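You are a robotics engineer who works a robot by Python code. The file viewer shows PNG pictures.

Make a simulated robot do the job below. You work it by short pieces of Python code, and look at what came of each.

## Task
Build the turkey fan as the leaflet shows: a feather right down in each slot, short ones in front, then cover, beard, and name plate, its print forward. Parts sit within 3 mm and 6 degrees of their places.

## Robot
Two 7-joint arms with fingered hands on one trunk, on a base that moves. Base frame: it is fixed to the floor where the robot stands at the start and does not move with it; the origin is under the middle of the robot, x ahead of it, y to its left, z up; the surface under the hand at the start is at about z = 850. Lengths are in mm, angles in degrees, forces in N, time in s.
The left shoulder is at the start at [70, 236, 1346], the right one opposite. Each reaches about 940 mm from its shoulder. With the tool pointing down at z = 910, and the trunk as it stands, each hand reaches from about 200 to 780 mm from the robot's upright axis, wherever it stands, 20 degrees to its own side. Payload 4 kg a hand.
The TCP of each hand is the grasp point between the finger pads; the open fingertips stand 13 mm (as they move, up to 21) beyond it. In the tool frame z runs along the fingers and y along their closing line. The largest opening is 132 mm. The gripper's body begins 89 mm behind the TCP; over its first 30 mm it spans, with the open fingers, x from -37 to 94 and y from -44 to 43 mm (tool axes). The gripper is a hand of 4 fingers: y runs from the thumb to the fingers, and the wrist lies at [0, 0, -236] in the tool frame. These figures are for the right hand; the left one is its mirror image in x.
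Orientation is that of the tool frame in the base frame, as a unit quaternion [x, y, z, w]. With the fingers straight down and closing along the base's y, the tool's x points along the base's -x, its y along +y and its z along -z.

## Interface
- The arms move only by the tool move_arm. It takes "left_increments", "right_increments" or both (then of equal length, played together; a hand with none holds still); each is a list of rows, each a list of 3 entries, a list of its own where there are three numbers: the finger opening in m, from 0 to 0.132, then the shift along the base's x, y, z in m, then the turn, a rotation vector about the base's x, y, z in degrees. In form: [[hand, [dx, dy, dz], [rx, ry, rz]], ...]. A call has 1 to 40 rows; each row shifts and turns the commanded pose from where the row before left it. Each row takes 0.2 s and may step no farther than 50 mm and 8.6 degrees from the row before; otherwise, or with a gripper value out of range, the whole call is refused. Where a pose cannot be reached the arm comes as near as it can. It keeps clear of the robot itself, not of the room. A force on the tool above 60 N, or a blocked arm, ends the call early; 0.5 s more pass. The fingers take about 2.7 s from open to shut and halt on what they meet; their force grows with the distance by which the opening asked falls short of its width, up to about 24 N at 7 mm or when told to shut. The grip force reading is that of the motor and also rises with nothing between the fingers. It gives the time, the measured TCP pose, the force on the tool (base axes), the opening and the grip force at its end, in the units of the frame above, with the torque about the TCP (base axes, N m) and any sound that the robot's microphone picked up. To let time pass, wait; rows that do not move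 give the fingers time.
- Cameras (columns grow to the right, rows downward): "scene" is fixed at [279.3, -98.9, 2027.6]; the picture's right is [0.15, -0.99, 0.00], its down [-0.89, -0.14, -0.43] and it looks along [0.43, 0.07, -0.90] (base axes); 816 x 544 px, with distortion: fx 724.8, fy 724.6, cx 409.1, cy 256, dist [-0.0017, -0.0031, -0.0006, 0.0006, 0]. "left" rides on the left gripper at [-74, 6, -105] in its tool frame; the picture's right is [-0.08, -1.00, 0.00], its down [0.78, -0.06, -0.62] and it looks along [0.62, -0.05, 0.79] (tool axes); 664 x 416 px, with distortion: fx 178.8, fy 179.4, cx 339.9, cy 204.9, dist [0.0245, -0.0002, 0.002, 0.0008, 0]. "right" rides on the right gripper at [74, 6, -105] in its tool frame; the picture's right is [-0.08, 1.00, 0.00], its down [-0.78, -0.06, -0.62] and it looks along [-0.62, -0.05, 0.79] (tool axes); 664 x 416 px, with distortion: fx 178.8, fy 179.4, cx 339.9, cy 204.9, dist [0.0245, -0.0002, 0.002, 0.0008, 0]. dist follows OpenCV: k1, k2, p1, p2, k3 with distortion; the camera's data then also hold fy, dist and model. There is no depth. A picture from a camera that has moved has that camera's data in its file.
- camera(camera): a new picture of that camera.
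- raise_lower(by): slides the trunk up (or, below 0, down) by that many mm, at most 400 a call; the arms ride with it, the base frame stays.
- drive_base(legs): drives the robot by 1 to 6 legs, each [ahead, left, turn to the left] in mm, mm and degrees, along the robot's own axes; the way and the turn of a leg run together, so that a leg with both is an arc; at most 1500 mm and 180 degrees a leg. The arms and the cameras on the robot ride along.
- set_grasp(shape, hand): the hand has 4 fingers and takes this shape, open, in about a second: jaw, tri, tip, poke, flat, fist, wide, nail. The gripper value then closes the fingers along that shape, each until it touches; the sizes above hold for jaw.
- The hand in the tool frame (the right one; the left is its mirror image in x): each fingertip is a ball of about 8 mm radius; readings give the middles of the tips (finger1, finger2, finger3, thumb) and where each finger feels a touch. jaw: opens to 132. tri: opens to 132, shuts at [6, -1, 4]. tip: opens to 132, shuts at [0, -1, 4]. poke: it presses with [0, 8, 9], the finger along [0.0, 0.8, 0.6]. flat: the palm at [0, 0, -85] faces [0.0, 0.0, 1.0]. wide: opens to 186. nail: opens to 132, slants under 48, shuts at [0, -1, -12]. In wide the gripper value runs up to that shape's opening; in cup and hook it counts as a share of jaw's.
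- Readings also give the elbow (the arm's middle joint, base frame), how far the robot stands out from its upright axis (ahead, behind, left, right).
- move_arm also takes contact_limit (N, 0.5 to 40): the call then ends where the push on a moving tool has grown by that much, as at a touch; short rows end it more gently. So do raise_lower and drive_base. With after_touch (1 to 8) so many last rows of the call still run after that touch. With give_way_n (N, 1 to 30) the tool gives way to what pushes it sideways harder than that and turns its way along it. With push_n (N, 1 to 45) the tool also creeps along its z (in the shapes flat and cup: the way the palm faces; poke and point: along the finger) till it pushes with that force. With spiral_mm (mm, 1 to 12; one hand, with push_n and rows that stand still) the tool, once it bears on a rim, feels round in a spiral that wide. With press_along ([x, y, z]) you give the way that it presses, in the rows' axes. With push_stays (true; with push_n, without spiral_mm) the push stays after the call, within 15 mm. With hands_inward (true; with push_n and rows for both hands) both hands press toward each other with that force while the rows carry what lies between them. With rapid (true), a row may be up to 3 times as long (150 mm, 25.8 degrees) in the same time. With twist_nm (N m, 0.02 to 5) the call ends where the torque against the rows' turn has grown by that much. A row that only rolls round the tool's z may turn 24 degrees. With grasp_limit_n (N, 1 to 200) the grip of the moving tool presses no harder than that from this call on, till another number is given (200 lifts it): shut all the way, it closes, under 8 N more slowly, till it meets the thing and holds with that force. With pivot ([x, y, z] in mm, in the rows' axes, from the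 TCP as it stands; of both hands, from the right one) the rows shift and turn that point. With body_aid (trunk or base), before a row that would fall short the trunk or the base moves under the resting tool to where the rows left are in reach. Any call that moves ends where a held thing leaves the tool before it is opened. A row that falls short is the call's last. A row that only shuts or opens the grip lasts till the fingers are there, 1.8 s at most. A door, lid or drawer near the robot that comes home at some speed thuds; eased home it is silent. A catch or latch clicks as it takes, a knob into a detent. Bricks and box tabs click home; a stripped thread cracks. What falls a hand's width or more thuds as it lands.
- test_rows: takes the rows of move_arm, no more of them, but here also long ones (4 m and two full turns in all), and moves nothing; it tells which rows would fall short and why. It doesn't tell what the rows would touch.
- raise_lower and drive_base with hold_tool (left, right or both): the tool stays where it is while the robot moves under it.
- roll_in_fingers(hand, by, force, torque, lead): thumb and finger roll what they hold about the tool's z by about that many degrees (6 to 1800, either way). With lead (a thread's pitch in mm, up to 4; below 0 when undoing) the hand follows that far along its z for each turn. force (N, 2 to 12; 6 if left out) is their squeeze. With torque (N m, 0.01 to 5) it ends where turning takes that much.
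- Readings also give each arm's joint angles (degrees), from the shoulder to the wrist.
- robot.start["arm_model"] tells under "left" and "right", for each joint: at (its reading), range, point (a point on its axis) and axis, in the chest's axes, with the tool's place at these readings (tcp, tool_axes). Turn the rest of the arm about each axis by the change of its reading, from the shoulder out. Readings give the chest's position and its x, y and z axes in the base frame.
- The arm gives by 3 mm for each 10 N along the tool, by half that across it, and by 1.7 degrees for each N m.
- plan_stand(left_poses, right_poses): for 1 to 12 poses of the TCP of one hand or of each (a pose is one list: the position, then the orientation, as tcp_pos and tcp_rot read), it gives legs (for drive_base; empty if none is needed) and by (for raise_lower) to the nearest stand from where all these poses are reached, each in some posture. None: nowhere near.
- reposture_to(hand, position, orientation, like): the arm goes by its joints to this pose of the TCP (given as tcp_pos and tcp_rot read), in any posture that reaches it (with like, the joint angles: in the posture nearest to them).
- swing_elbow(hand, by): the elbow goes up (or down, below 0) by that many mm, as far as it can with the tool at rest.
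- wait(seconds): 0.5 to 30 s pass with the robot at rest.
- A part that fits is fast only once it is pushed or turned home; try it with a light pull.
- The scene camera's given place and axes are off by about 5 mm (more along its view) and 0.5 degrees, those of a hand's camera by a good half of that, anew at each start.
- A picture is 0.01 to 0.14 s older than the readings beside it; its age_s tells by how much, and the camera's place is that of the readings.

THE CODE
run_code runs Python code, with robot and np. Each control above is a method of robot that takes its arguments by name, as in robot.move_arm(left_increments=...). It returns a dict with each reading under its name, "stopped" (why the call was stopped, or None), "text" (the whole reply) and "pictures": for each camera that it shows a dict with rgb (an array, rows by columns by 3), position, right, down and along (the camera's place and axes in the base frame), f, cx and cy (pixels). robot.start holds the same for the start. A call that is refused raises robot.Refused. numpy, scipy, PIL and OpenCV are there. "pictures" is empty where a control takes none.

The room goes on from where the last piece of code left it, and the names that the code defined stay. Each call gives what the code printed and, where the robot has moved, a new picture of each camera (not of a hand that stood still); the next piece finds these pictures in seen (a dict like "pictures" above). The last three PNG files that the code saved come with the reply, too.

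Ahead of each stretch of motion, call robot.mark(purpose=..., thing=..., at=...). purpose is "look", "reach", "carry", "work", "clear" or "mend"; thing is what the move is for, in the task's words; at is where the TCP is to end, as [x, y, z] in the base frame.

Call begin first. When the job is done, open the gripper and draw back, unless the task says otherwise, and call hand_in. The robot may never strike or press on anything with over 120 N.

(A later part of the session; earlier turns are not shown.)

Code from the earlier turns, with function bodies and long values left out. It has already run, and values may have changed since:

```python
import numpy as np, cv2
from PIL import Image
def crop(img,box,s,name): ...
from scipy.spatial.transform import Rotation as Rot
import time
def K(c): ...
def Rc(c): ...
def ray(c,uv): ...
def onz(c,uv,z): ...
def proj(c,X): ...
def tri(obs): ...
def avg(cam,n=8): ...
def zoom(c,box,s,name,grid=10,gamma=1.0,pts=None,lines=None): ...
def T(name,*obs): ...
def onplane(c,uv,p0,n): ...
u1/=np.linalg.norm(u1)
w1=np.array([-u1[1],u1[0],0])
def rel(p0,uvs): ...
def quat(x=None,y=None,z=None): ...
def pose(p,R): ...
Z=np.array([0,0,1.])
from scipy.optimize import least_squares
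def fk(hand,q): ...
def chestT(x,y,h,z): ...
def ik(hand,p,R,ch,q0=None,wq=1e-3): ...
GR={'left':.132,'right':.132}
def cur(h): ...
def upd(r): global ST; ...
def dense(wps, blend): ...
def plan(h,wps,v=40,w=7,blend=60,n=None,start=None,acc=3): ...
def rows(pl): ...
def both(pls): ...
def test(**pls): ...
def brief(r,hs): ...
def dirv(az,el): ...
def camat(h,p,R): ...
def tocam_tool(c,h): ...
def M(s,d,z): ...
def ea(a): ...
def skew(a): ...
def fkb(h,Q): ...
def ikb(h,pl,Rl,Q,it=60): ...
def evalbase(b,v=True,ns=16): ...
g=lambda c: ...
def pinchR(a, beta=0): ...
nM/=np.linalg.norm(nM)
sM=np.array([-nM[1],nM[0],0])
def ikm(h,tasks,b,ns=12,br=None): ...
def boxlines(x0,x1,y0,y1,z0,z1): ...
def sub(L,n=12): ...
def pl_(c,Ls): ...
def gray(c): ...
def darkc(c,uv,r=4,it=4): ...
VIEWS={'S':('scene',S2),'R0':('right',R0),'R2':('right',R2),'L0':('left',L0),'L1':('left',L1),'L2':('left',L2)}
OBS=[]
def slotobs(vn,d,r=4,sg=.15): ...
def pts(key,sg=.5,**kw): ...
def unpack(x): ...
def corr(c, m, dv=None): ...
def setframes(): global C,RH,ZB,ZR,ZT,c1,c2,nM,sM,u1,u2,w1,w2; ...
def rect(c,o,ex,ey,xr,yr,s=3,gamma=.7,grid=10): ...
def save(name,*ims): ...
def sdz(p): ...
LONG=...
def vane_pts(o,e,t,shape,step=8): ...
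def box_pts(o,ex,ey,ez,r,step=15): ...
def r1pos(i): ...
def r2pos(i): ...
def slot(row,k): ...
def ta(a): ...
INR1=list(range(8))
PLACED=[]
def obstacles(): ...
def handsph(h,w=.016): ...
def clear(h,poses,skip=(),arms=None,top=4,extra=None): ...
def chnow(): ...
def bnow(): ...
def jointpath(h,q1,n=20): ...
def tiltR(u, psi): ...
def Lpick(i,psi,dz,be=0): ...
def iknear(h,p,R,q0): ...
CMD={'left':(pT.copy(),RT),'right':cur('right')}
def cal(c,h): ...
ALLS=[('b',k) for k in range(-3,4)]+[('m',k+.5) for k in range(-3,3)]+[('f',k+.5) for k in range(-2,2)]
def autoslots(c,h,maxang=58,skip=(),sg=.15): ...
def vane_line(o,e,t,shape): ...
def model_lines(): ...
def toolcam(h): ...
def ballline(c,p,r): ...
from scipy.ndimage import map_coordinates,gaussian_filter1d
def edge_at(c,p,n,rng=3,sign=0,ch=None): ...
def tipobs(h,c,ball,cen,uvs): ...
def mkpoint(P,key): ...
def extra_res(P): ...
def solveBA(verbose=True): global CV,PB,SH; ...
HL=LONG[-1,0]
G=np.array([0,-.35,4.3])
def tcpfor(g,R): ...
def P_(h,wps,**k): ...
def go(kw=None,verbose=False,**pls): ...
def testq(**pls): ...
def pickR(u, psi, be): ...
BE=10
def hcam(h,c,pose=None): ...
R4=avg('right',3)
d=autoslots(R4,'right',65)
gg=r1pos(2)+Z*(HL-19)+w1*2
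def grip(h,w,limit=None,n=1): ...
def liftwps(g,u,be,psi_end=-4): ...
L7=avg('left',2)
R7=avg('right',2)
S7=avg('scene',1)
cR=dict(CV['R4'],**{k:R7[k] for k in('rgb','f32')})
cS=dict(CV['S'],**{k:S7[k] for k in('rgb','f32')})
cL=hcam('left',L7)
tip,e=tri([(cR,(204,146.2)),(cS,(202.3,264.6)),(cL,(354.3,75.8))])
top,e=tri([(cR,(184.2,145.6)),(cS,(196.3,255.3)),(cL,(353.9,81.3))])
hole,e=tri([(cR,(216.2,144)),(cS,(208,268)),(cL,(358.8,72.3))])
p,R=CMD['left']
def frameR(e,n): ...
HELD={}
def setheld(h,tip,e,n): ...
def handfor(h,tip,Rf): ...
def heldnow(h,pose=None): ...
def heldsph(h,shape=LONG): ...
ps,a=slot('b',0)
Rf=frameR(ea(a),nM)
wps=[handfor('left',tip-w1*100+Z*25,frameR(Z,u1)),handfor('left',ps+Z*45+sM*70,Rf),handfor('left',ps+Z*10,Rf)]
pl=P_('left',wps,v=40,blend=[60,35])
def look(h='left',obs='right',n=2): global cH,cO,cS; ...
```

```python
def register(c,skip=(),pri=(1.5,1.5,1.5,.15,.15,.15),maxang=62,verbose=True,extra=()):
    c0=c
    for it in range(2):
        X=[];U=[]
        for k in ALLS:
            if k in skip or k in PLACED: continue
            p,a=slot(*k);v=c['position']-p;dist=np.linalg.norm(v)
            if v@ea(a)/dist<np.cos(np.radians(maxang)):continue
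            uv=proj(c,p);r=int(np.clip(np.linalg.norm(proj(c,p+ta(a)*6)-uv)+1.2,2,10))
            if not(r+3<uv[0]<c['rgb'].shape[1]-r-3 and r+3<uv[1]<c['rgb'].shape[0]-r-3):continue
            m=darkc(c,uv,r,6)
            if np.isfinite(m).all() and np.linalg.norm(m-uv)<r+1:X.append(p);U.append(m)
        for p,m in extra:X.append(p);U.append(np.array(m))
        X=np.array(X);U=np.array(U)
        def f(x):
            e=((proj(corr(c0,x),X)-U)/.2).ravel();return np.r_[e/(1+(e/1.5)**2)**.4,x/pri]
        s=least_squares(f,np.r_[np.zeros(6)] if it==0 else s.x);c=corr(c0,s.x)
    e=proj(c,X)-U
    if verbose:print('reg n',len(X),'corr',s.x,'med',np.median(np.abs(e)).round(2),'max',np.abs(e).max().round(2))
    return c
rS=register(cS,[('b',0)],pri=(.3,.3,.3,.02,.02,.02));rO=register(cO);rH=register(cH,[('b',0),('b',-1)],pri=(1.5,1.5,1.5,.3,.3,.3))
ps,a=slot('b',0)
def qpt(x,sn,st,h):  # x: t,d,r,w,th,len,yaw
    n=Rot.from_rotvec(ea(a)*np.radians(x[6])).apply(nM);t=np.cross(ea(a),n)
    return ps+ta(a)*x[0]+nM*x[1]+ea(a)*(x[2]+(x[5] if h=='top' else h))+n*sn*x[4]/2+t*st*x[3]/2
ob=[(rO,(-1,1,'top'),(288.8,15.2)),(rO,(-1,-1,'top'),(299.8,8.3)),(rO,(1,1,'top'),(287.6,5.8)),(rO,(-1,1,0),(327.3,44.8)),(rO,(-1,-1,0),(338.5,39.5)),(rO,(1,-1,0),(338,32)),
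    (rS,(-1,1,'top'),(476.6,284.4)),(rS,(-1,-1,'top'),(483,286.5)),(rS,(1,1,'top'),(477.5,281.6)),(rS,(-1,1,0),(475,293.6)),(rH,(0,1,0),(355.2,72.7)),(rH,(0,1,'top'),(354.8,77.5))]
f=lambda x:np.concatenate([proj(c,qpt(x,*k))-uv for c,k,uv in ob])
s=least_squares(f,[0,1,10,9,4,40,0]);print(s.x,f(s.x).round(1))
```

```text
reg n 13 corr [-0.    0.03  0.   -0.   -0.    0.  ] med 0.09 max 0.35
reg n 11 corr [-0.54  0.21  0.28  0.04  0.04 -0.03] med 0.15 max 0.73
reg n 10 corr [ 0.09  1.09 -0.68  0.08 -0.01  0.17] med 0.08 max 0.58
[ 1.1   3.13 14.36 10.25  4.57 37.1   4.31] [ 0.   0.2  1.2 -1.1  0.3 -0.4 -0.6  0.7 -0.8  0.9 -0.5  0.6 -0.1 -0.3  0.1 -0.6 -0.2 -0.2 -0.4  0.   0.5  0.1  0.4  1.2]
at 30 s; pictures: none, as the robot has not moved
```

```python
from scipy.ndimage import gaussian_filter
def pj(c,X):
    q=(np.asarray(X,float).reshape(-1,3)-c['position'])@Rc(c).T;x=q[:,0]/q[:,2];y=q[:,1]/q[:,2];k=c['dist'];r2=x*x+y*y;rad=1+k[0]*r2+k[1]*r2*r2
    return np.c_[(x*rad+2*k[2]*x*y+k[3]*(r2+2*x*x))*c['f']+c['cx'],(y*rad+k[2]*(r2+2*y*y)+2*k[3]*x*y)*c['fy']+c['cy']]
QD=dict(w=9.5,th=4.5,L=40.,tl=3.,tw=.5,rr=1.7)
def quill_faces(tip,Rf,Q,shape):
    n,t,e=Rf.as_matrix().T;ring=lambda h,dw:[tip+e*h+n*a*(Q['th']/2-dw)+t*b*(Q['w']/2-dw) for a,b in((-1,-1),(-1,1),(1,1),(1,-1))]
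    r0,r1,r2=ring(0,Q['tw']),ring(Q['tl'],0),ring(Q['L'],0);nr=[-n,t,n,-t];F=[]
    for i in range(4):
        j=(i+1)%4;F.append((i,nr[i],[r0[i],r0[j],r1[j],r2[j],r2[i],r1[i]]))
    F.append((4,e,r2));return F
SS=8
def render(c,box,tip,Rf,Q,shape):
    x0,y0,x1,y1=box;lab=np.zeros(((y1-y0)*SS,(x1-x0)*SS),np.uint8)
    def fill(P,v):
        uv=((pj(c,P)-[x0-.5,y0-.5])*SS-.5)*16;cv2.fillPoly(lab,[np.round(np.clip(uv,-1e5,1e5)).astype(np.int32)],v,8,4)
    n,t,e=Rf.as_matrix().T
    for i,nr,P in quill_faces(tip,Rf,Q,shape):
        if nr@(c['position']-P[0])>0:fill(P,i+1)
    v=c['position']-tip;b=np.cross(e,v);b/=np.linalg.norm(b);o=tip+e*Q['L'];vv=np.cross(b,e)
    fill([o+b*Q['rr'],o+(b+vv)*Q['rr']*.7,o+vv*Q['rr'],o+(vv-b)*Q['rr']*.7,o-b*Q['rr'],o-b*Q['rr']+e*60,o+b*Q['rr']+e*60],6)
    fill([o+t*1.5,o+e*28+t*15,o+e*70+t*24,o+e*70-t*24,o+e*28-t*15,o-t*1.5],7)
    cov=np.stack([cv2.resize((lab==k).astype(np.float32),(x1-x0,y1-y0),interpolation=cv2.INTER_AREA) for k in range(8)],-1)
    return cv2.GaussianBlur(cov,(5,5),.45)
def alignbg(c,bg,box,hole):
    x0,y0,x1,y1=box;H,W=c['rgb'].shape[:2];m=25;X0,Y0,X1,Y1=max(0,x0-m),max(0,y0-m),min(W,x1+m),min(H,y1+m)
    A=c['f32'][Y0:Y1,X0:X1].astype(np.float32);B=bg['f32'].astype(np.float32)
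    mask=np.ones(A.shape[:2],bool);mask[y0-Y0:y1-Y0,x0-X0:x1-X0]=~hole
    yy,xx=np.mgrid[Y0:Y1,X0:X1].astype(np.float32);cx,cy=(X0+X1)/2,(Y0+Y1)/2
    def warp(p):return cv2.remap(B,(xx+p[0]+p[2]*(xx-cx)/50+p[3]*(yy-cy)/50).astype(np.float32),(yy+p[1]+p[4]*(xx-cx)/50+p[5]*(yy-cy)/50).astype(np.float32),cv2.INTER_CUBIC)
    def f(p):
        Wp=warp(p);g=np.median(A[mask]/np.maximum(Wp[mask],8),0);e=(Wp*g-A)[mask].ravel()/6;return np.r_[e/(1+e*e)**.4,p[2:]*3]
    def jac(f,p,h=.15):return np.stack([(f(p+h*d)-f(p-h*d))/(2*h) for d in np.eye(len(p))],1)
    p=np.zeros(6)
    if c['f']<400:
        for _ in range(8):p=p-np.linalg.lstsq(jac(f,p),f(p),rcond=None)[0]
    Wp=warp(p);g=np.median(A[mask]/np.maximum(Wp[mask],8),0);return (Wp*g)[y0-Y0:y1-Y0,x0-X0:x1-X0]
def fitquill(views,ps,a,pinch,x0,free=(),shape=LONG,show='a.png',search=3.,yawpri=3.):
    # views: (camera, background or None); x: t,d,r,yaw
    def posef(x):
        tip=ps+ta(a)*x[0]+nM*x[1]+ea(a)*x[2];e=pinch-tip if pinch is not None else ea(a)
        return tip,frameR(e,Rot.from_rotvec(ea(a)*np.radians(x[3])).apply(nM))
    Qf=lambda x:dict(QD,**dict(zip(free,x[4:])))
    x=np.r_[x0,[QD[k] for k in free]].astype(float);V=[]
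    for c,bg in views:
        tip,Rf=posef(x);uv=pj(c,[p for f in quill_faces(tip,Rf,QD,shape) for p in f[2]]);H,W=c['rgb'].shape[:2]
        m=int(4+5*c['f']/np.linalg.norm(tip-c['position']))
        box=(max(0,int(uv[:,0].min())-m),max(0,int(uv[:,1].min())-m),min(W,int(uv[:,0].max())+m+1),min(H,int(uv[:,1].max())+m+1))
        cov=render(c,box,tip,Rf,QD,shape);hole=cv2.dilate((cov[...,0]<.9).astype(np.uint8),np.ones((m,m)))>0
        I=c['f32'][box[1]:box[3],box[0]:box[2]];V.append([c,box,I,alignbg(c,bg,box,hole),None])
    def model(v,x):
        c,box,I,B,w=v;cov=render(c,box,*posef(x),Qf(x),shape);A=cov[...,1:].reshape(-1,7);y=(I-cov[...,:1]*B).reshape(-1,3)
        pr=np.array([[170,150,115]]*4+[[200,185,150],[105,80,50],[80,58,38]]);lam=.15
        col=np.linalg.solve(A.T@A+lam*np.eye(7),A.T@y+lam*pr);return cov[...,:1]*B+(A@col).reshape(I.shape)
    def res(x):
        r=[]
        for v in V:
            e=(model(v,x)-v[2]).ravel()/7;r.append(e/(1+e*e/2)**.3*(.6 if v[0]['f']<400 else 1))
        return np.concatenate(r+[[(x[3]-x0[3])/yawpri*4]])
    if search:
        best=(res(x)@res(x),x)
        for st in(search,search/2):
            xb=best[1]
            for d in np.array(np.meshgrid([-1,0,1],[-1,0,1],[-1,0,1])).reshape(3,-1).T:
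                xx=xb.copy();xx[:3]+=d*st*.7;r=res(xx)
                if r@r<best[0]:best=(r@r,xx)
        x=best[1]
    hs=np.r_[.25,.25,.35,2,[.3]*len(free)]
    for it in range(14):
        r=res(x);J=np.stack([(res(x+h*d)-res(x-h*d))/(2*h) for h,d in zip(hs,np.eye(len(x)))],1);dx=-np.linalg.lstsq(J,r,rcond=None)[0]
        cs=[(lambda q:q@q)(res(x+dx*k)) for k in(0,.5,1,2,4)];k=(0,.5,1,2,4)[int(np.argmin(cs))];x=x+dx*k
        if np.abs(dx*k/hs).max()<.05:break
    print('quill t,d,r,yaw',x,'+-',np.sqrt(np.diag(np.linalg.inv(J.T@J)))*2,'rms',[np.sqrt(((model(v,x)-v[2])**2).mean()).round(1) for v in V])
    if show:
        ims=[]
        for v in V:
            s=int(430/max(v[2].shape[:2]));up=lambda I:np.clip(cv2.resize(I.astype(np.float32),None,fx=s,fy=s,interpolation=cv2.INTER_CUBIC),0,255).astype(np.uint8)
            ims.append(np.vstack([up(v[2]),up(model(v,x))]))
        save(show,*ims)
    return x,posef(x)
pinch=CMD['left'][0]+CMD['left'][1].apply(G)
t0=time.time()
x,(tip,Rf)=fitquill([(rO,R7),(rS,S7)],ps,a,pinch,[1,2.8,13,0],free=('w','th','L','tl','tw'));print(time.time()-t0)
ql=lambda tip,Rf:[f[2]+[f[2][0]] for f in quill_faces(tip,Rf,QD,LONG)]
zoom(rH,(335,55,375,100),20,'c.png',5,lines=[pj(rH,L) for L in ql(tip,Rf)])
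```

```text
quill t,d,r,yaw [-0.3   3.08 16.45 -2.73 10.66  5.14 37.76  6.7  -0.9 ] +- [0.15 0.12 0.31 0.73 0.21 0.13 0.28 0.96 0.15] rms [np.float64(7.4), np.float64(13.7)]
0.9774043560028076
at 30 s; pictures: a.png, c.png
```

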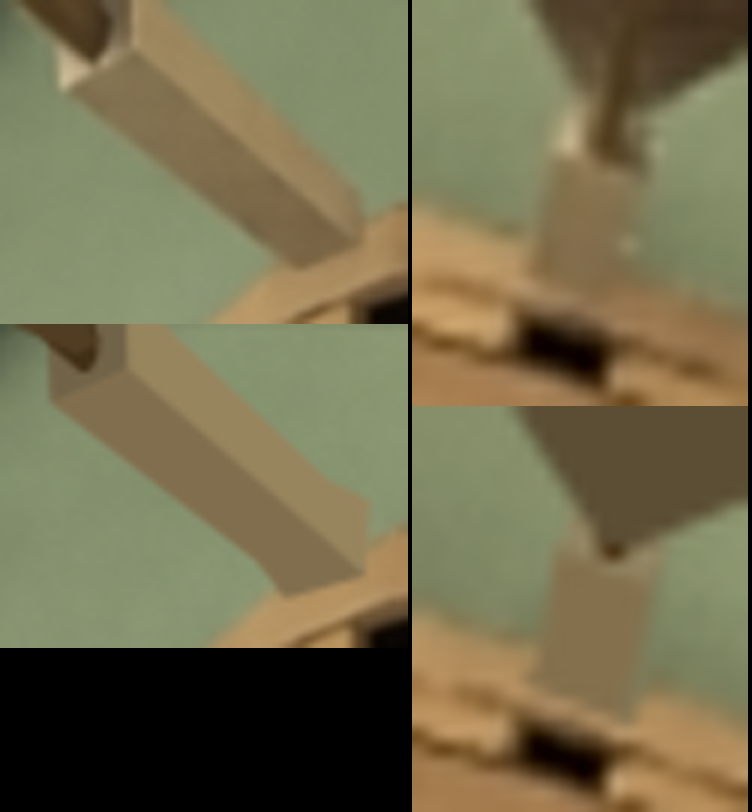

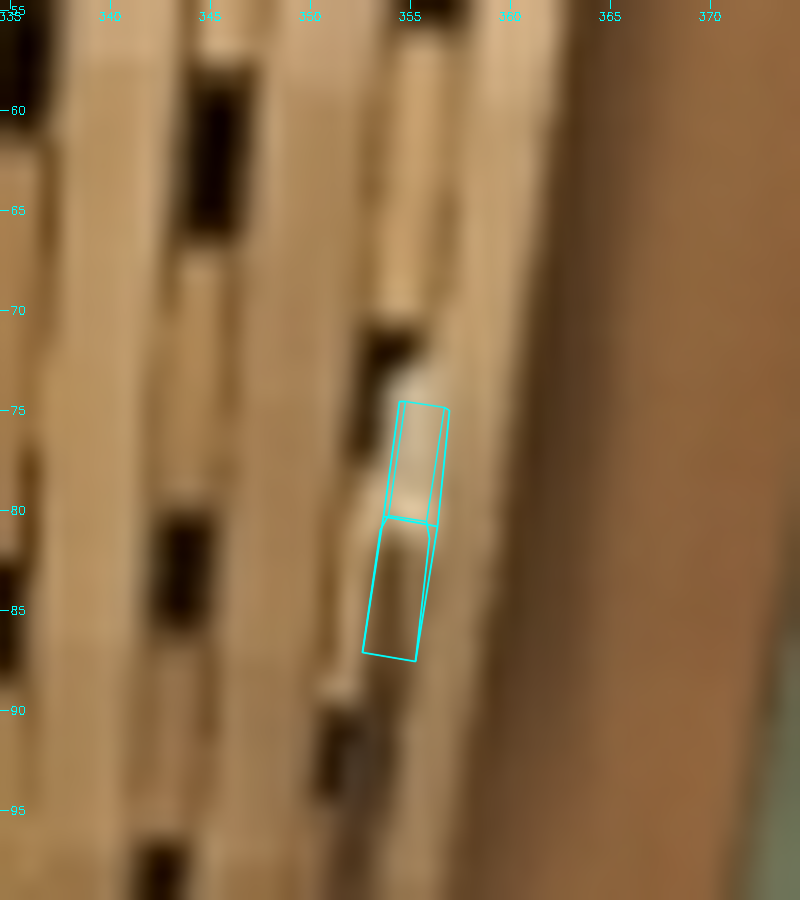

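```python
cO=dict(rO,**{k:v for k,v in avg('right',6).items() if k in('rgb','f32')})
def stretch(c,box,s,name,grid=5,lines=None,pts=None):
    x0,y0,x1,y1=box;f=c['f32'];p=f[y0:y1,x0:x1];lo=np.percentile(p,8,axis=(0,1));hi=np.percentile(p,99.5,axis=(0,1))
    zoom(np.clip((f-lo)/(hi-lo)*255,0,255).astype(np.uint8),box,s,name,grid,lines=lines,pts=pts)
stretch(cO,(280,0,355,62),18,'a.png')
stretch(rS,(468,274,492,304),36,'b.png',2)
```

```text
at 30 s; pictures: a.png, b.png
```

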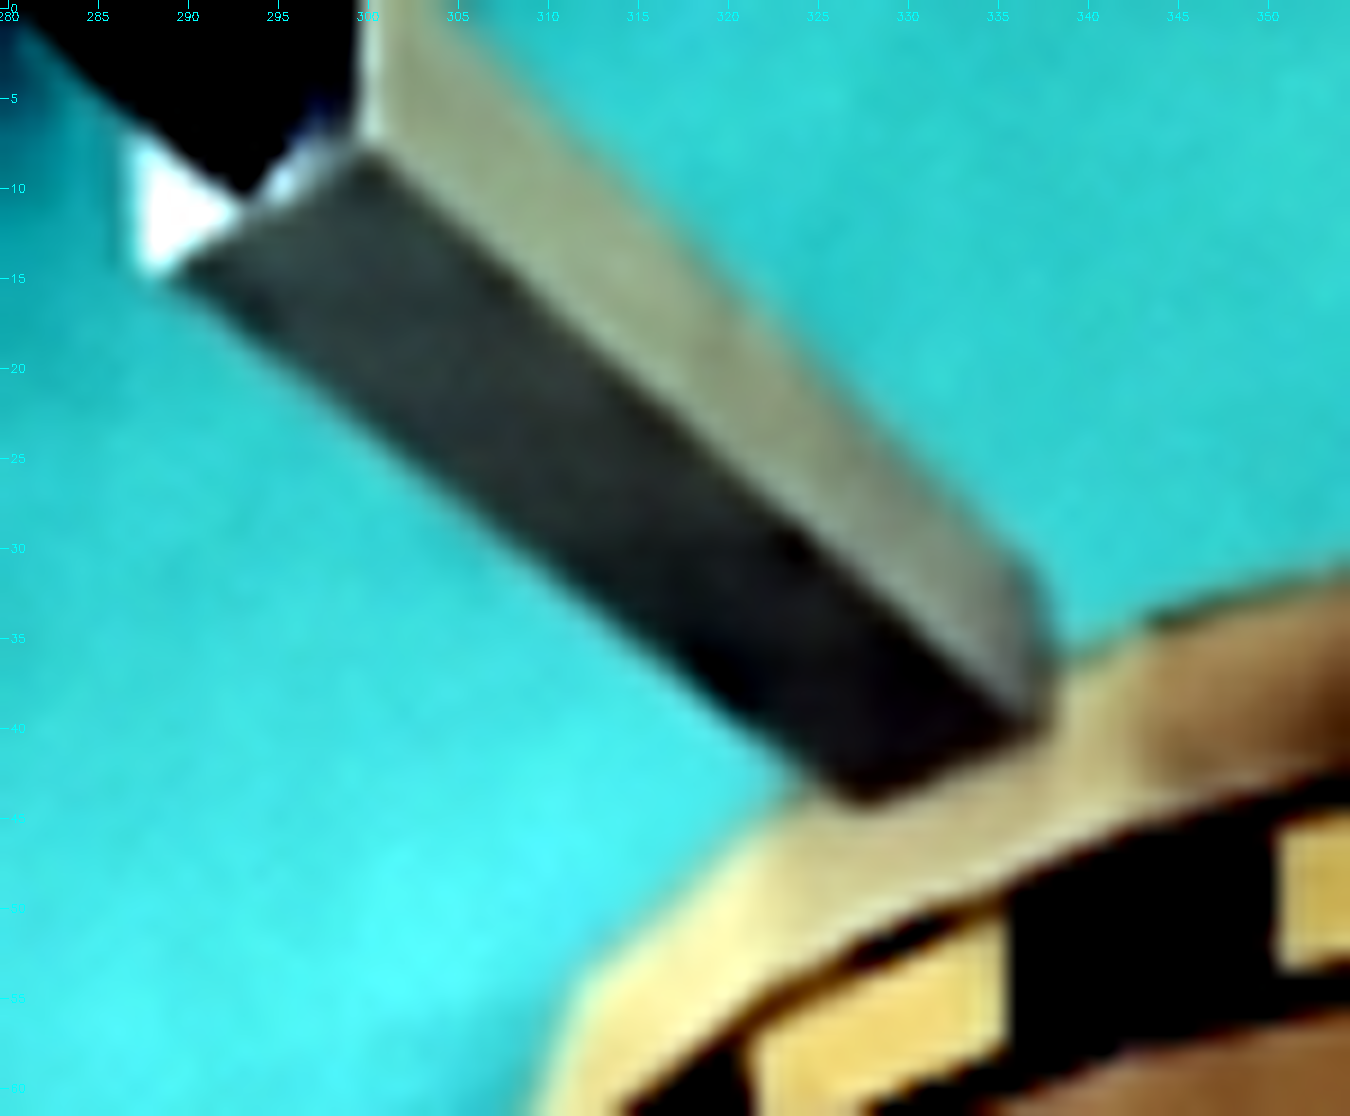

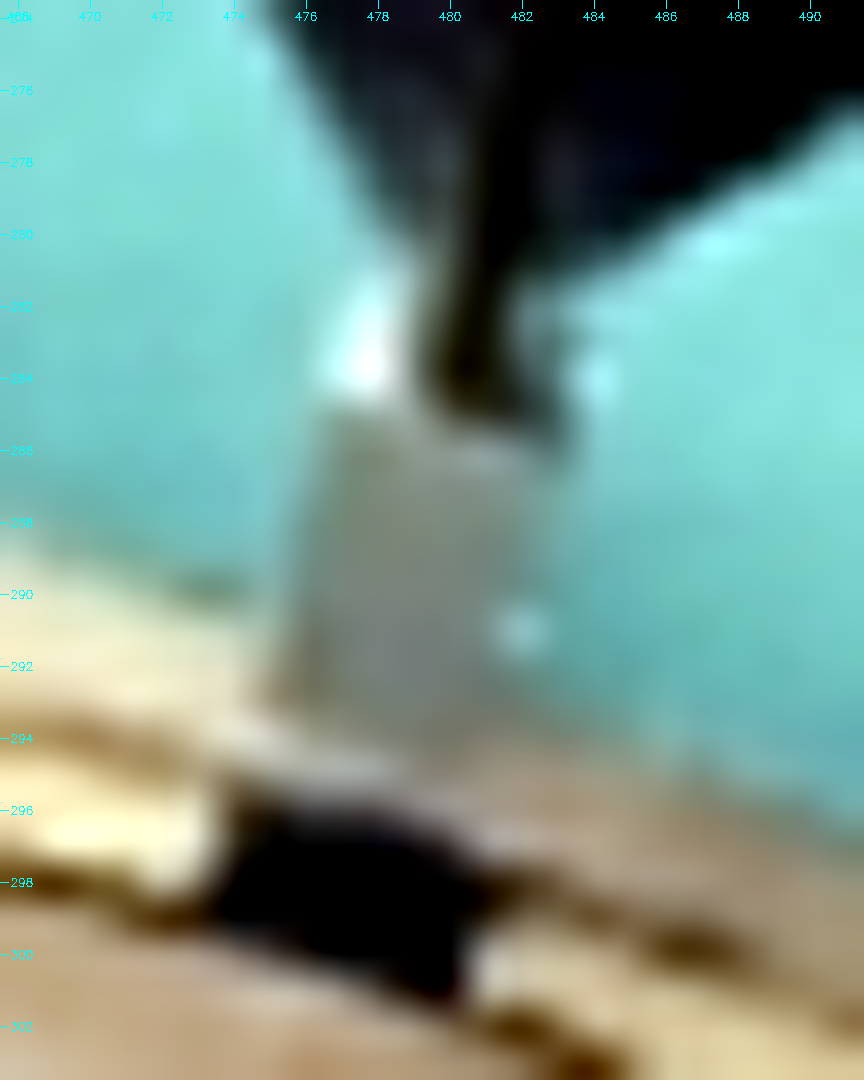

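```python
QD=dict(w=10.,th=4.6,L=40.,tl=1.,tw=0.,rr=1.7)
def cedge(c,P,N,rng):
    # P: points along an edge piece, N: normal; colour edge nearest to the model
    ts=np.arange(-rng-1,rng+1.01,.1);Q=P[:,None]+ts[None,:,None]*N;H,W=c['rgb'].shape[:2]
    if Q[...,0].min()<0 or Q[...,1].min()<0 or Q[...,0].max()>W-1 or Q[...,1].max()>H-1:return None
    v=cv2.remap(c['f32'].astype(np.float32),Q[...,0].astype(np.float32),Q[...,1].astype(np.float32),cv2.INTER_CUBIC).mean(0)
    v=np.c_[v.mean(1),1.5*(v[:,0]-v[:,1]),1.0*(v[:,1]-v[:,2])]
    g=np.linalg.norm(np.gradient(gaussian_filter1d(v,3,axis=0),axis=0),axis=1)*10
    pk=[i for i in range(10,len(ts)-10) if g[i]>=g[i-1] and g[i]>g[i+1]]
    if not pk:return None
    i=max(pk,key=lambda i:g[i]*np.exp(-.5*(ts[i]/rng)**2));return ts[i]+.1*.5*(g[i-1]-g[i+1])/(g[i-1]-2*g[i]+g[i+1]),g[i]
def qedges(c,tip,Rf,Q,vane):
    # pieces as (local a, local b, weight, kind); local = (n,t,e)
    v=Rf.inv().apply(c['position']-tip-Rf.apply([0,0,20]));a,b,L=Q['th']/2,Q['w']/2,Q['L'];sn,st=np.sign(v[0]),np.sign(v[1]);E=[]
    sc=c['f']/np.linalg.norm(v);vh=v/np.linalg.norm(v);hz=np.hypot(vh[0],vh[1])
    wn=abs(vh[0])/hz*2*b*sc;wt=abs(vh[1])/hz*2*a*sc
    cs=[(sn,-st),(-sn,st)]+([(sn,st)] if min(wn,wt)>2.5 else [])
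    for p,q in cs:
        for h in(3,11,19,27):E.append(((p,q,h/40),(p,q,(h+8)/40),1,'long'))
    if wn>3:E+=[((sn,-.7,0),(sn,.7,0),.7,'end'),((sn,-.8,1),(sn,.8,1),.5,'end')]
    if wt>3:E+=[((-.6,st,0),(.6,st,0),.7,'end'),((-.6,st,1),(.6,st,1),.5,'end')]
    return E
def fitq(cams,ps,a,pinch,x0,own=None,free=(),rpri=2.5,show='a.png',quiet=False):
    def posef(x):
        tip=ps+ta(a)*x[0]+nM*x[1]+ea(a)*x[2];e=pinch-tip if pinch is not None else ea(a)
        return tip,frameR(e,Rot.from_rotvec(ea(a)*np.radians(x[3])).apply(nM))
    Qf=lambda x:dict(QD,**dict(zip(free,x[4:])))
    def W(x,l):
        tip,Rf=posef(x);Q=Qf(x);return tip+Rf.apply(np.array(l,float)*[Q['th']/2,Q['w']/2,Q['L']])
    x0=np.r_[x0,[QD[k] for k in free]].astype(float);x=x0.copy()
    for rmm in(2,1.5,1,1):
        ms=[]
        for ci,c in enumerate(cams):
            tip,Rf=posef(x);sc=c['f']/np.linalg.norm(c['position']-tip)
            for la,lb,w,kind in qedges(c,tip,Rf,Qf(x),None):
                A,B=pj(c,W(x,[la,lb]));T_=(B-A)/np.linalg.norm(B-A);N=np.array([-T_[1],T_[0]]);m=cedge(c,np.linspace(A,B,7),N,max(1.1,rmm*sc*1.3))
                if m and m[1]>5:ms.append((ci,(np.array(la)+lb)/2,(A+B)/2+N*m[0],N,w*min(1,m[1]/18),kind))
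        om=None
        if own is not None:
            A,B=pj(own,W(x,[(0,own_side(own,*posef(x)),.15),(0,own_side(own,*posef(x)),1.1)]));T_=(B-A)/np.linalg.norm(B-A);N=np.array([-T_[1],T_[0]])
            ts=np.arange(-4,4.01,.1);Qp=np.linspace(A,B,9)[:,None]+ts[None,:,None]*N
            v=cv2.remap(own['f32'].astype(np.float32),Qp[...,0].astype(np.float32),Qp[...,1].astype(np.float32),cv2.INTER_CUBIC).mean(0)
            wv=v[:,2]-.45*v[:,0];wv=np.clip(wv-(wv.max()+np.percentile(wv,30))/2,0,None);om=((A+B)/2+N*(wv@ts)/wv.sum(),N)
        def f(x):
            r=[w*(pj(cams[ci],W(x,l))[0]-p)@N/.3 for ci,l,p,N,w,k in ms];r=np.array(r);r=r/(1+(r/2)**2)**.4
            ro=[] if om is None else [(pj(own,W(x,(0,own_side(own,*posef(x)),.62)))[0]-om[0])@om[1]/.15]
            return np.r_[r,ro,(x[2]-x0[2])/rpri,(x[3]-x0[3])/2,(x[4:]-x0[4:])/1.5]
        s=least_squares(f,x,diff_step=None);x=s.x
    sd=np.sqrt(np.diag(np.linalg.inv(s.jac.T@s.jac)));print('quill t,d,r,yaw',x,'+-',sd)
    if not quiet:
        for ci in range(len(cams)):print(' cam',ci,np.array([(pj(cams[ci],W(x,l))[0]-p)@N for c_,l,p,N,w,k in ms if c_==ci]).round(1))
        if om:print(' own',round(float(s.fun[len(ms)]*.15),2))
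    tip,Rf=posef(x)
    if show:
        ims=[]
        for c in list(cams)+([own] if own is not None else []):
            Ls=[pj(c,f_[2]+[f_[2][0]]) for f_ in quill_faces(tip,Rf,Qf(x),None) if f_[1]@(c['position']-f_[2][0])>0]
            Ls.append(pj(c,[ps+ta(a)*i*5.5+nM*j*3 for i,j in((1,1),(1,-1),(-1,-1),(-1,1),(1,1))]))
            uv=np.concatenate(Ls);cen=(uv.min(0)+uv.max(0))/2;hs=int(np.ptp(uv,axis=0).max()/2+7);H,W_=c['rgb'].shape[:2]
            b=(max(0,int(cen[0])-hs),max(0,int(cen[1])-hs),min(W_,int(cen[0])+hs),min(H,int(cen[1])+hs));sc=int(250/hs)
            zoom(c,b,sc,'t.png',0,gamma=.8);i0=np.array(Image.open('t.png'));zoom(c,b,sc,'t.png',0,gamma=.8,lines=Ls);ims.append(np.vstack([i0,np.array(Image.open('t.png'))]))
        save(show,*ims)
        import os;os.remove('t.png')
    return x,(tip,Rf)
def own_side(c,tip,Rf): return float(np.sign(Rf.inv().apply(c['position']-tip)[1]))
x,(tip,Rf)=fitq([cO,rS],ps,a,pinch,[.8,2.8,12,0],own=rH,free=('w','th','L'))
```

```text
quill t,d,r,yaw [ 0.78  3.55 13.92  2.16  9.82  4.94 38.38] +- [0.21 0.18 0.53 1.21 0.27 0.2  0.57]
 cam 0 [ 0.1 -0.1 -0.2 -0.2 -0.1 -0.1 -0.3  0.2  0.   0.1 -0.1 -0.3  0.2 -0.3]
 cam 1 [ 0.2  0.   0.2  0.1  0.8  0.5 -0.   0.1 -0.2 -0.3]
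 own -0.37
at 30 s; pictures: a.png
```

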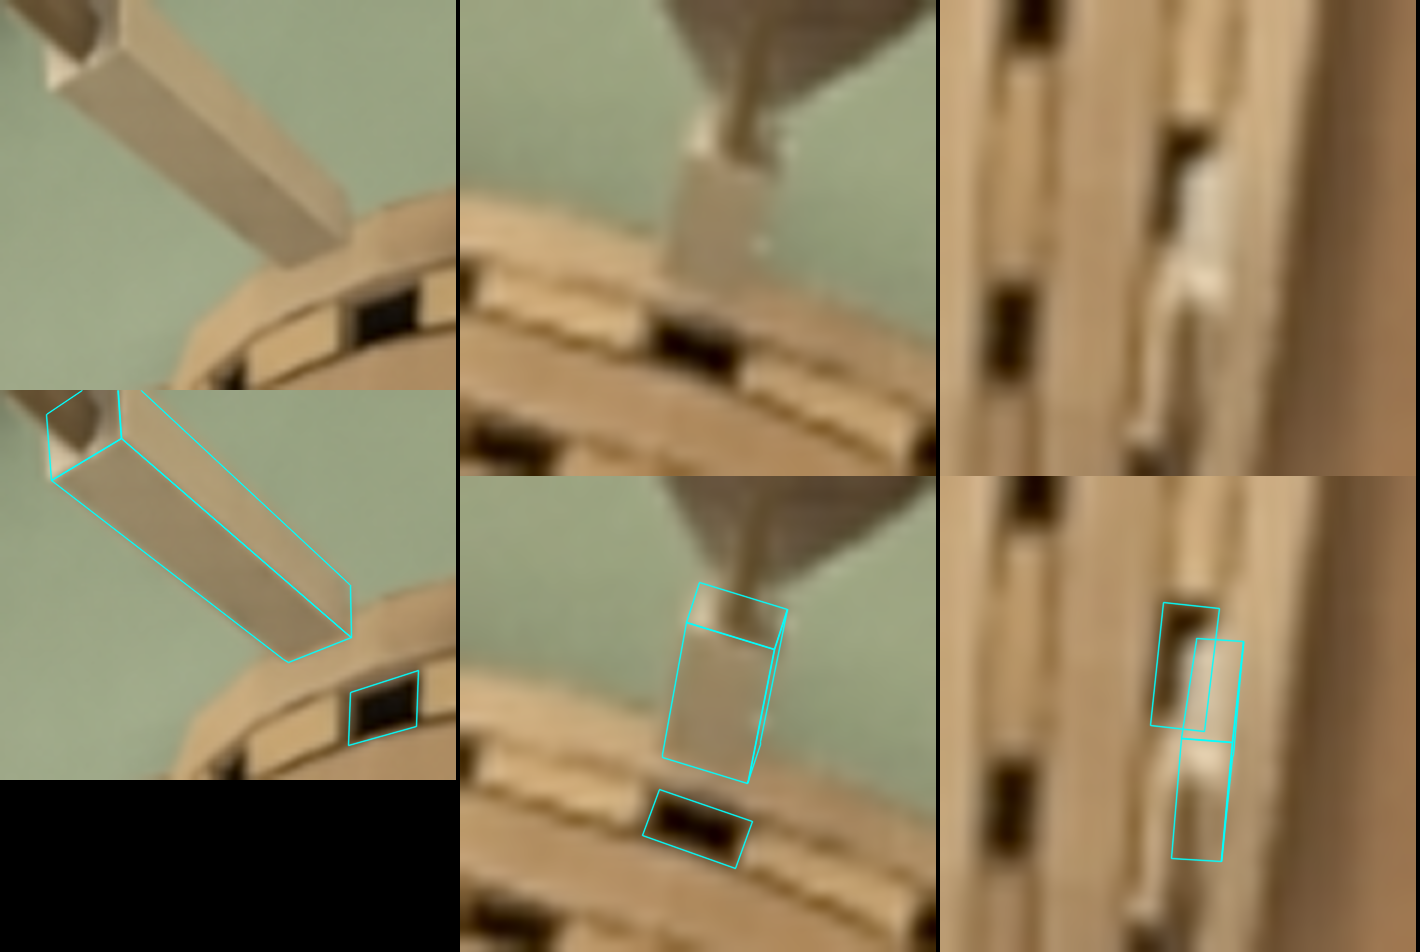

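```python
QD.update(w=9.9,th=4.9,L=38.5)
def update_held(h,tip,gw=2.,yaw=None):
    # feather axis runs from the measured tip through its midline at the pinch
    t,Ro=HELD[h];p,R=CMD[h];up=p+R.apply(t+Ro.apply([0,0,300]));n=(R*Ro).apply([1,0,0])
    setheld(h,tip,up-tip,n)
def heldpinch(h,L=300):
    t,Rf=heldnow(h);return t+Rf.apply([0,0,L])
update_held('left',ps+ta(a)*.8+nM*3.3+ea(a)*13.5)
Rs=frameR(ea(a),nM)
pl=P_('left',[handfor('left',ps+ea(a)*8,Rs),handfor('left',ps+ea(a)*3.5,Rs)],v=5,blend=2,acc=1)
print(np.array([[*r[1],*r[2]] for r in rows(pl)])*[1000,1000,1000,1,1,1])
robot.mark(purpose='carry',thing='first long feather into its slot',at=pl[-1][0].tolist())
go(left=pl)
def measure(h,obs,key,r0,x0=(0,0),useS=True,L=300,**k):
    global rS,rO,rH
    look(h,obs);ps,a=slot(*key);near=[q for q in ALLS if q[0]==key[0] and abs(q[1]-key[1])<1.1]
    rS=dict(cS);cams=[]
    if obs:rO=register(cO,[key]);cams.append(rO)
    if useS:cams.append(rS)
    rH=register(cH,near,pri=(1.5,1.5,1.5,.3,.3,.3))
    return fitq(cams,ps,a,heldpinch(h,L),[x0[0],x0[1],r0,0],own=rH,**k)
x,(tip,Rf)=measure('left','right',('b',0),3.5)
```

```text
[[ 0.04  0.   -2.5  -0.01  0.3   0.  ]
 [ 0.05  0.   -4.99 -0.01  0.36  0.  ]
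 [ 0.    0.   -2.5   0.    0.    0.  ]]
left rows 3 err [ 0.76 -0.43 -0.49] [ 0.12  0.09 -0.09]
stopped: None clock 30.8
left pos [715.8, -135.1, 1286.0] rot [-0.629, 0.771, -0.023, -0.094] F [-0.1, 0.3, 0.3] w 0.0 gf 15.1 q [121.1, 2.8, -107.9, 82.3, -67.4, 39.5, -8.9] elbow [621.0, 188.2, 1615.4]
reg n 10 corr [-0.59  0.19  0.32  0.05  0.02 -0.03] med 0.16 max 0.7
reg n 9 corr [-0.29  1.48 -1.88  0.13  0.01 -0.04] med 0.09 max 0.22
quill t,d,r,yaw [ 0.03 -1.23  3.75  1.45] +- [0.26 0.19 0.45 1.  ]
 cam 0 [ 0.  -0.1  0.1 -0.1 -0.3 -0.4 -0.4 -0.2  0.3  0.2  0.2  0.2 -0.2 -0.7 -0.2 -0.5]
 cam 1 [ 1.   0.6  0.1  0.2  0.4  0.6 -0.3  1.1 -0.3]
 own -0.26
at 31 s; pictures: scene, left, a.png
```

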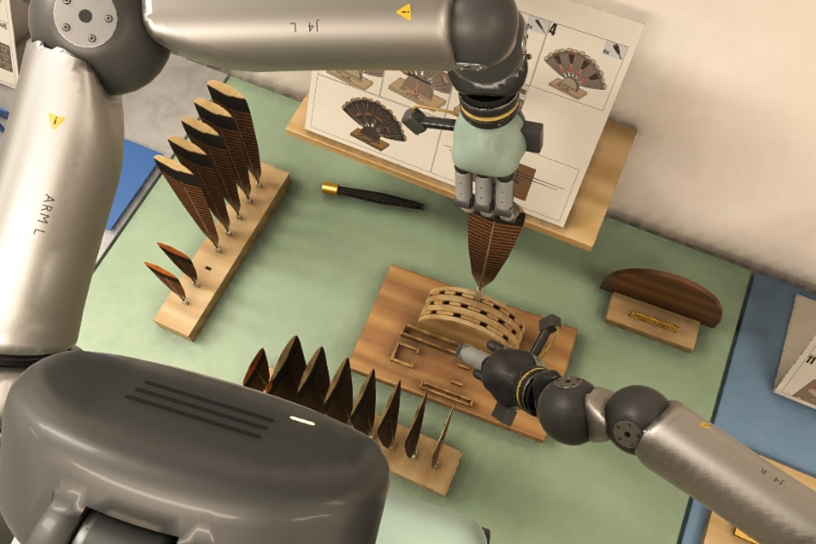

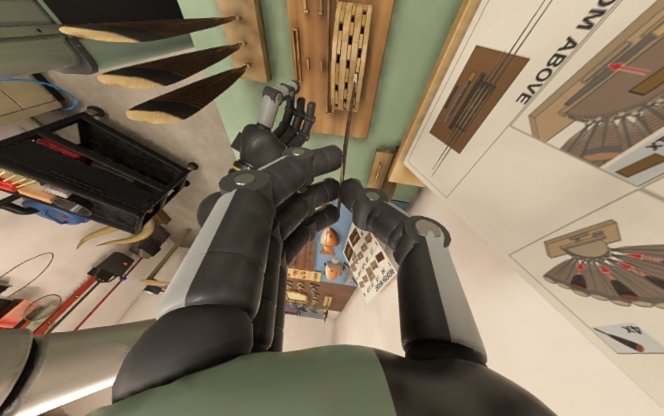

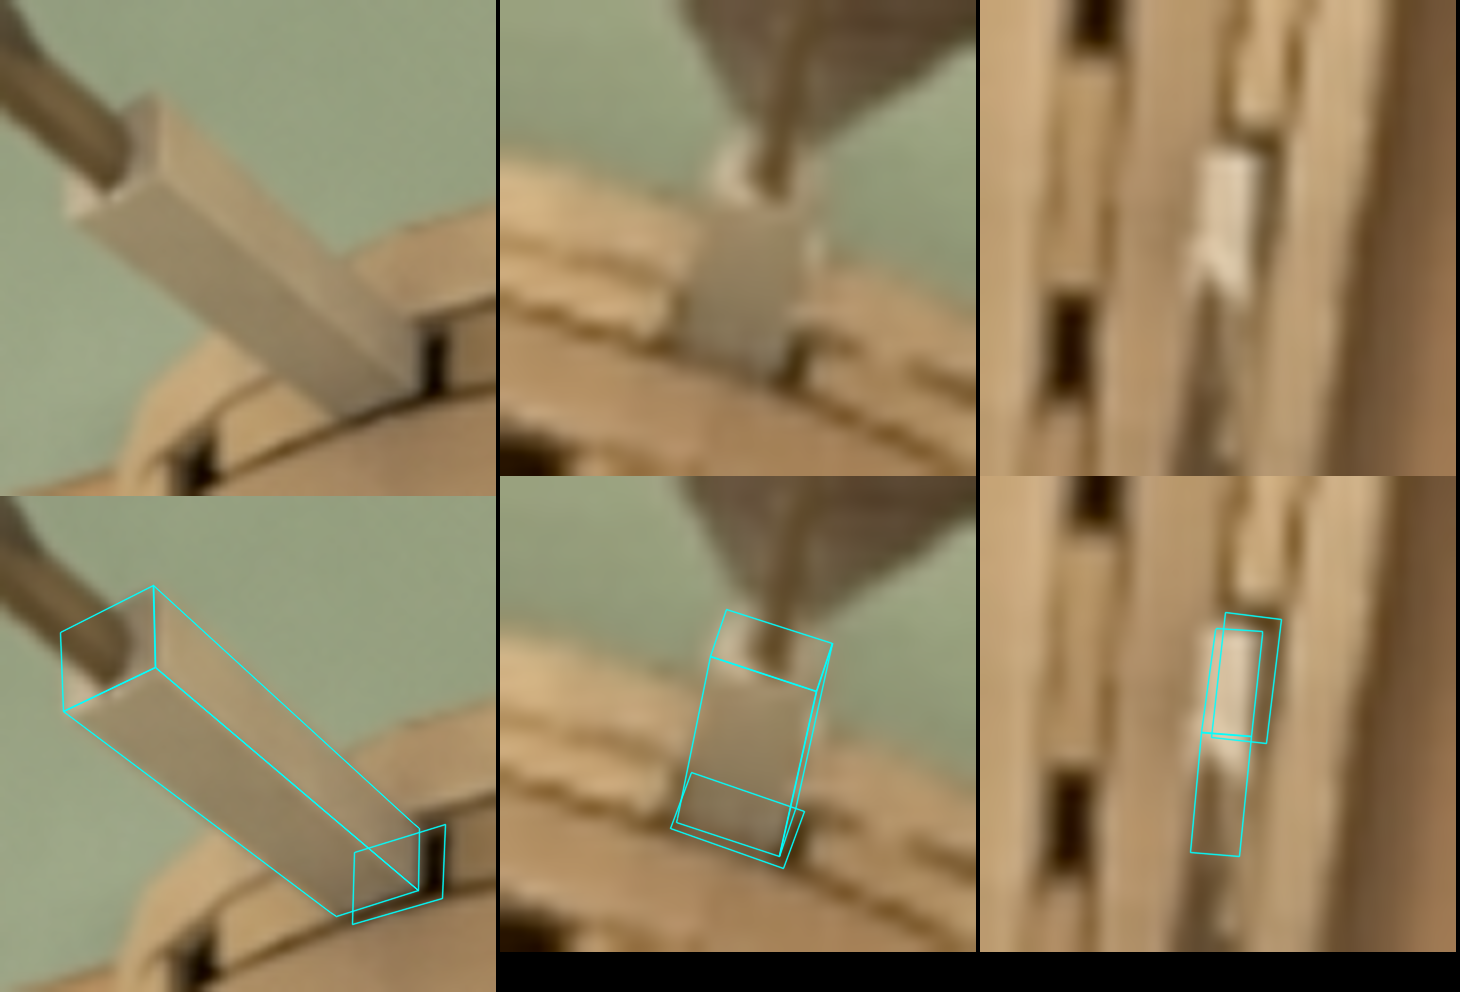

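```python
def linpl(h,steps,w=None):
    p,R=CMD[h];g=GR[h] if w is None else w;out=[(p.copy(),R,GR[h])]
    for s_ in steps:p=p+s_;out.append((p.copy(),R,g))
    return out
def insert(h,a,x,to=-31,slow=-19,lim=3):
    e=ea(a);r=x[2];st=[];lat=-ta(a)*x[0]-nM*x[1]
    top=min(r,2.5);n=max(1,int(np.ceil((r-top)/4)))
    st+=[(lat-e*(r-top))/n]*n;r=top
    for d_ in(1.5,2,2.5):st.append(-e*d_);r-=d_
    n=max(1,int(np.ceil((r-slow)/4.5)));st+=[-e*(r-slow)/n]*n
    n=int(np.ceil((slow-to)/1.3));st+=[-e*(slow-to)/n]*n
    p0=CMD[h][0].copy();pl=linpl(h,st);r_=go({'contact_limit':lim},**{h:pl})
    print('tip r by arm',round(x[2]+(cur(h)[0]-p0)@e,1));print([l for l in r_['text'].split('\n') if 'sound' in l or 'touch' in l]);return r_
robot.mark(purpose='work',thing='first long feather, down into its slot',at=(CMD['left'][0]-Z*28).tolist())
r=insert('left',a,[.1,-1.3,3.7])
print(r['text'])
look();zoom(cO,(290,10,400,100),10,'a.png',10,gamma=.8)
```

```text
left rows 18 err [0.31 0.04 6.11] [ 0.12  0.09 -0.09]
stopped: stopped in row 16 (left hand): the force on the tool changed by as much as was asked; the commanded pose now lies on the row's line, as far along as the tool got clock 34.6
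left pos [716.6, -135.0, 1257.9] rot [-0.629, 0.771, -0.023, -0.094] F [-0.8, 0.3, 1.2] w 0.3 gf 15.0 q [118.2, 2.9, -108.5, 83.1, -65.9, 36.4, -8.3] elbow [626.4, 187.7, 1598.4]
tip r by arm -24.9
['left_touch: [[-23.7, 1.9, 4.7], [0.0, 0.8, 3.1], [23.6, 0.8, 3.6], [0.4, -0.9, 3.2]]']
clock: 34.6
left_tcp_pos: [716.6, -135.0, 1257.9]
left_tcp_rot: [-0.629, 0.771, -0.023, -0.094]
left_wrist_force: [-0.8, 0.3, 1.2]
left_ft_torque: [0.0, 0.02, 0.0]
left_grip_width: 0.3
left_gripper_force: 15.0
left_shape: jaw
left_fingertips: [[-23.2, 8.2, 3.9], [0.1, 7.3, 4.0], [23.1, 6.1, 3.8], [-0.2, -6.9, 2.5]]
left_touch: [[-23.7, 1.9, 4.7], [0.0, 0.8, 3.1], [23.6, 0.8, 3.6], [0.4, -0.9, 3.2]]
left_joint angles: [118.2, 2.9, -108.5, 83.1, -65.9, 36.4, -8.3]
left_elbow: [626.4, 187.7, 1598.4]
right_tcp_pos: [607.0, -148.0, 1021.6]
right_tcp_rot: [0.936, -0.098, 0.214, -0.261]
right_wrist_force: [-0.1, -1.0, -0.1]
right_ft_torque: [-0.04, 0.0, 0.01]
right_grip_width: 18.0
right_gripper_force: 0.1
right_shape: jaw
right_fingertips: [[23.1, 16.1, 5.4], [0.2, 15.9, 4.8], [-22.9, 15.8, 5.4], [0.1, -17.6, 3.3]]
right_joint angles: [47.0, 65.3, -84.9, 132.2, -26.8, -31.6, -142.8]
right_elbow: [339.8, -541.9, 1327.8]
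left joints allow a turn about the tool's z of: [190.0, -180.0]
trunk travel left (down, up): [-923.0, 17.0]
robot x, y, heading: [221.8, 17.7, -7.9]
stands out: [583.0, 288.0, 302.0, 608.0]
chest position: [223.2, 17.1, 1443.5]
chest axes: [[0.9898, -0.1422, -0.0033], [0.1422, 0.9898, 0.0015], [0.003, -0.0019, 1.0]]
stopped in row 16 (left hand): the force on the tool changed by as much as was asked; the commanded pose now lies on the row's line, as far along as the tool got
at 35 s; pictures: scene, left, a.png
```

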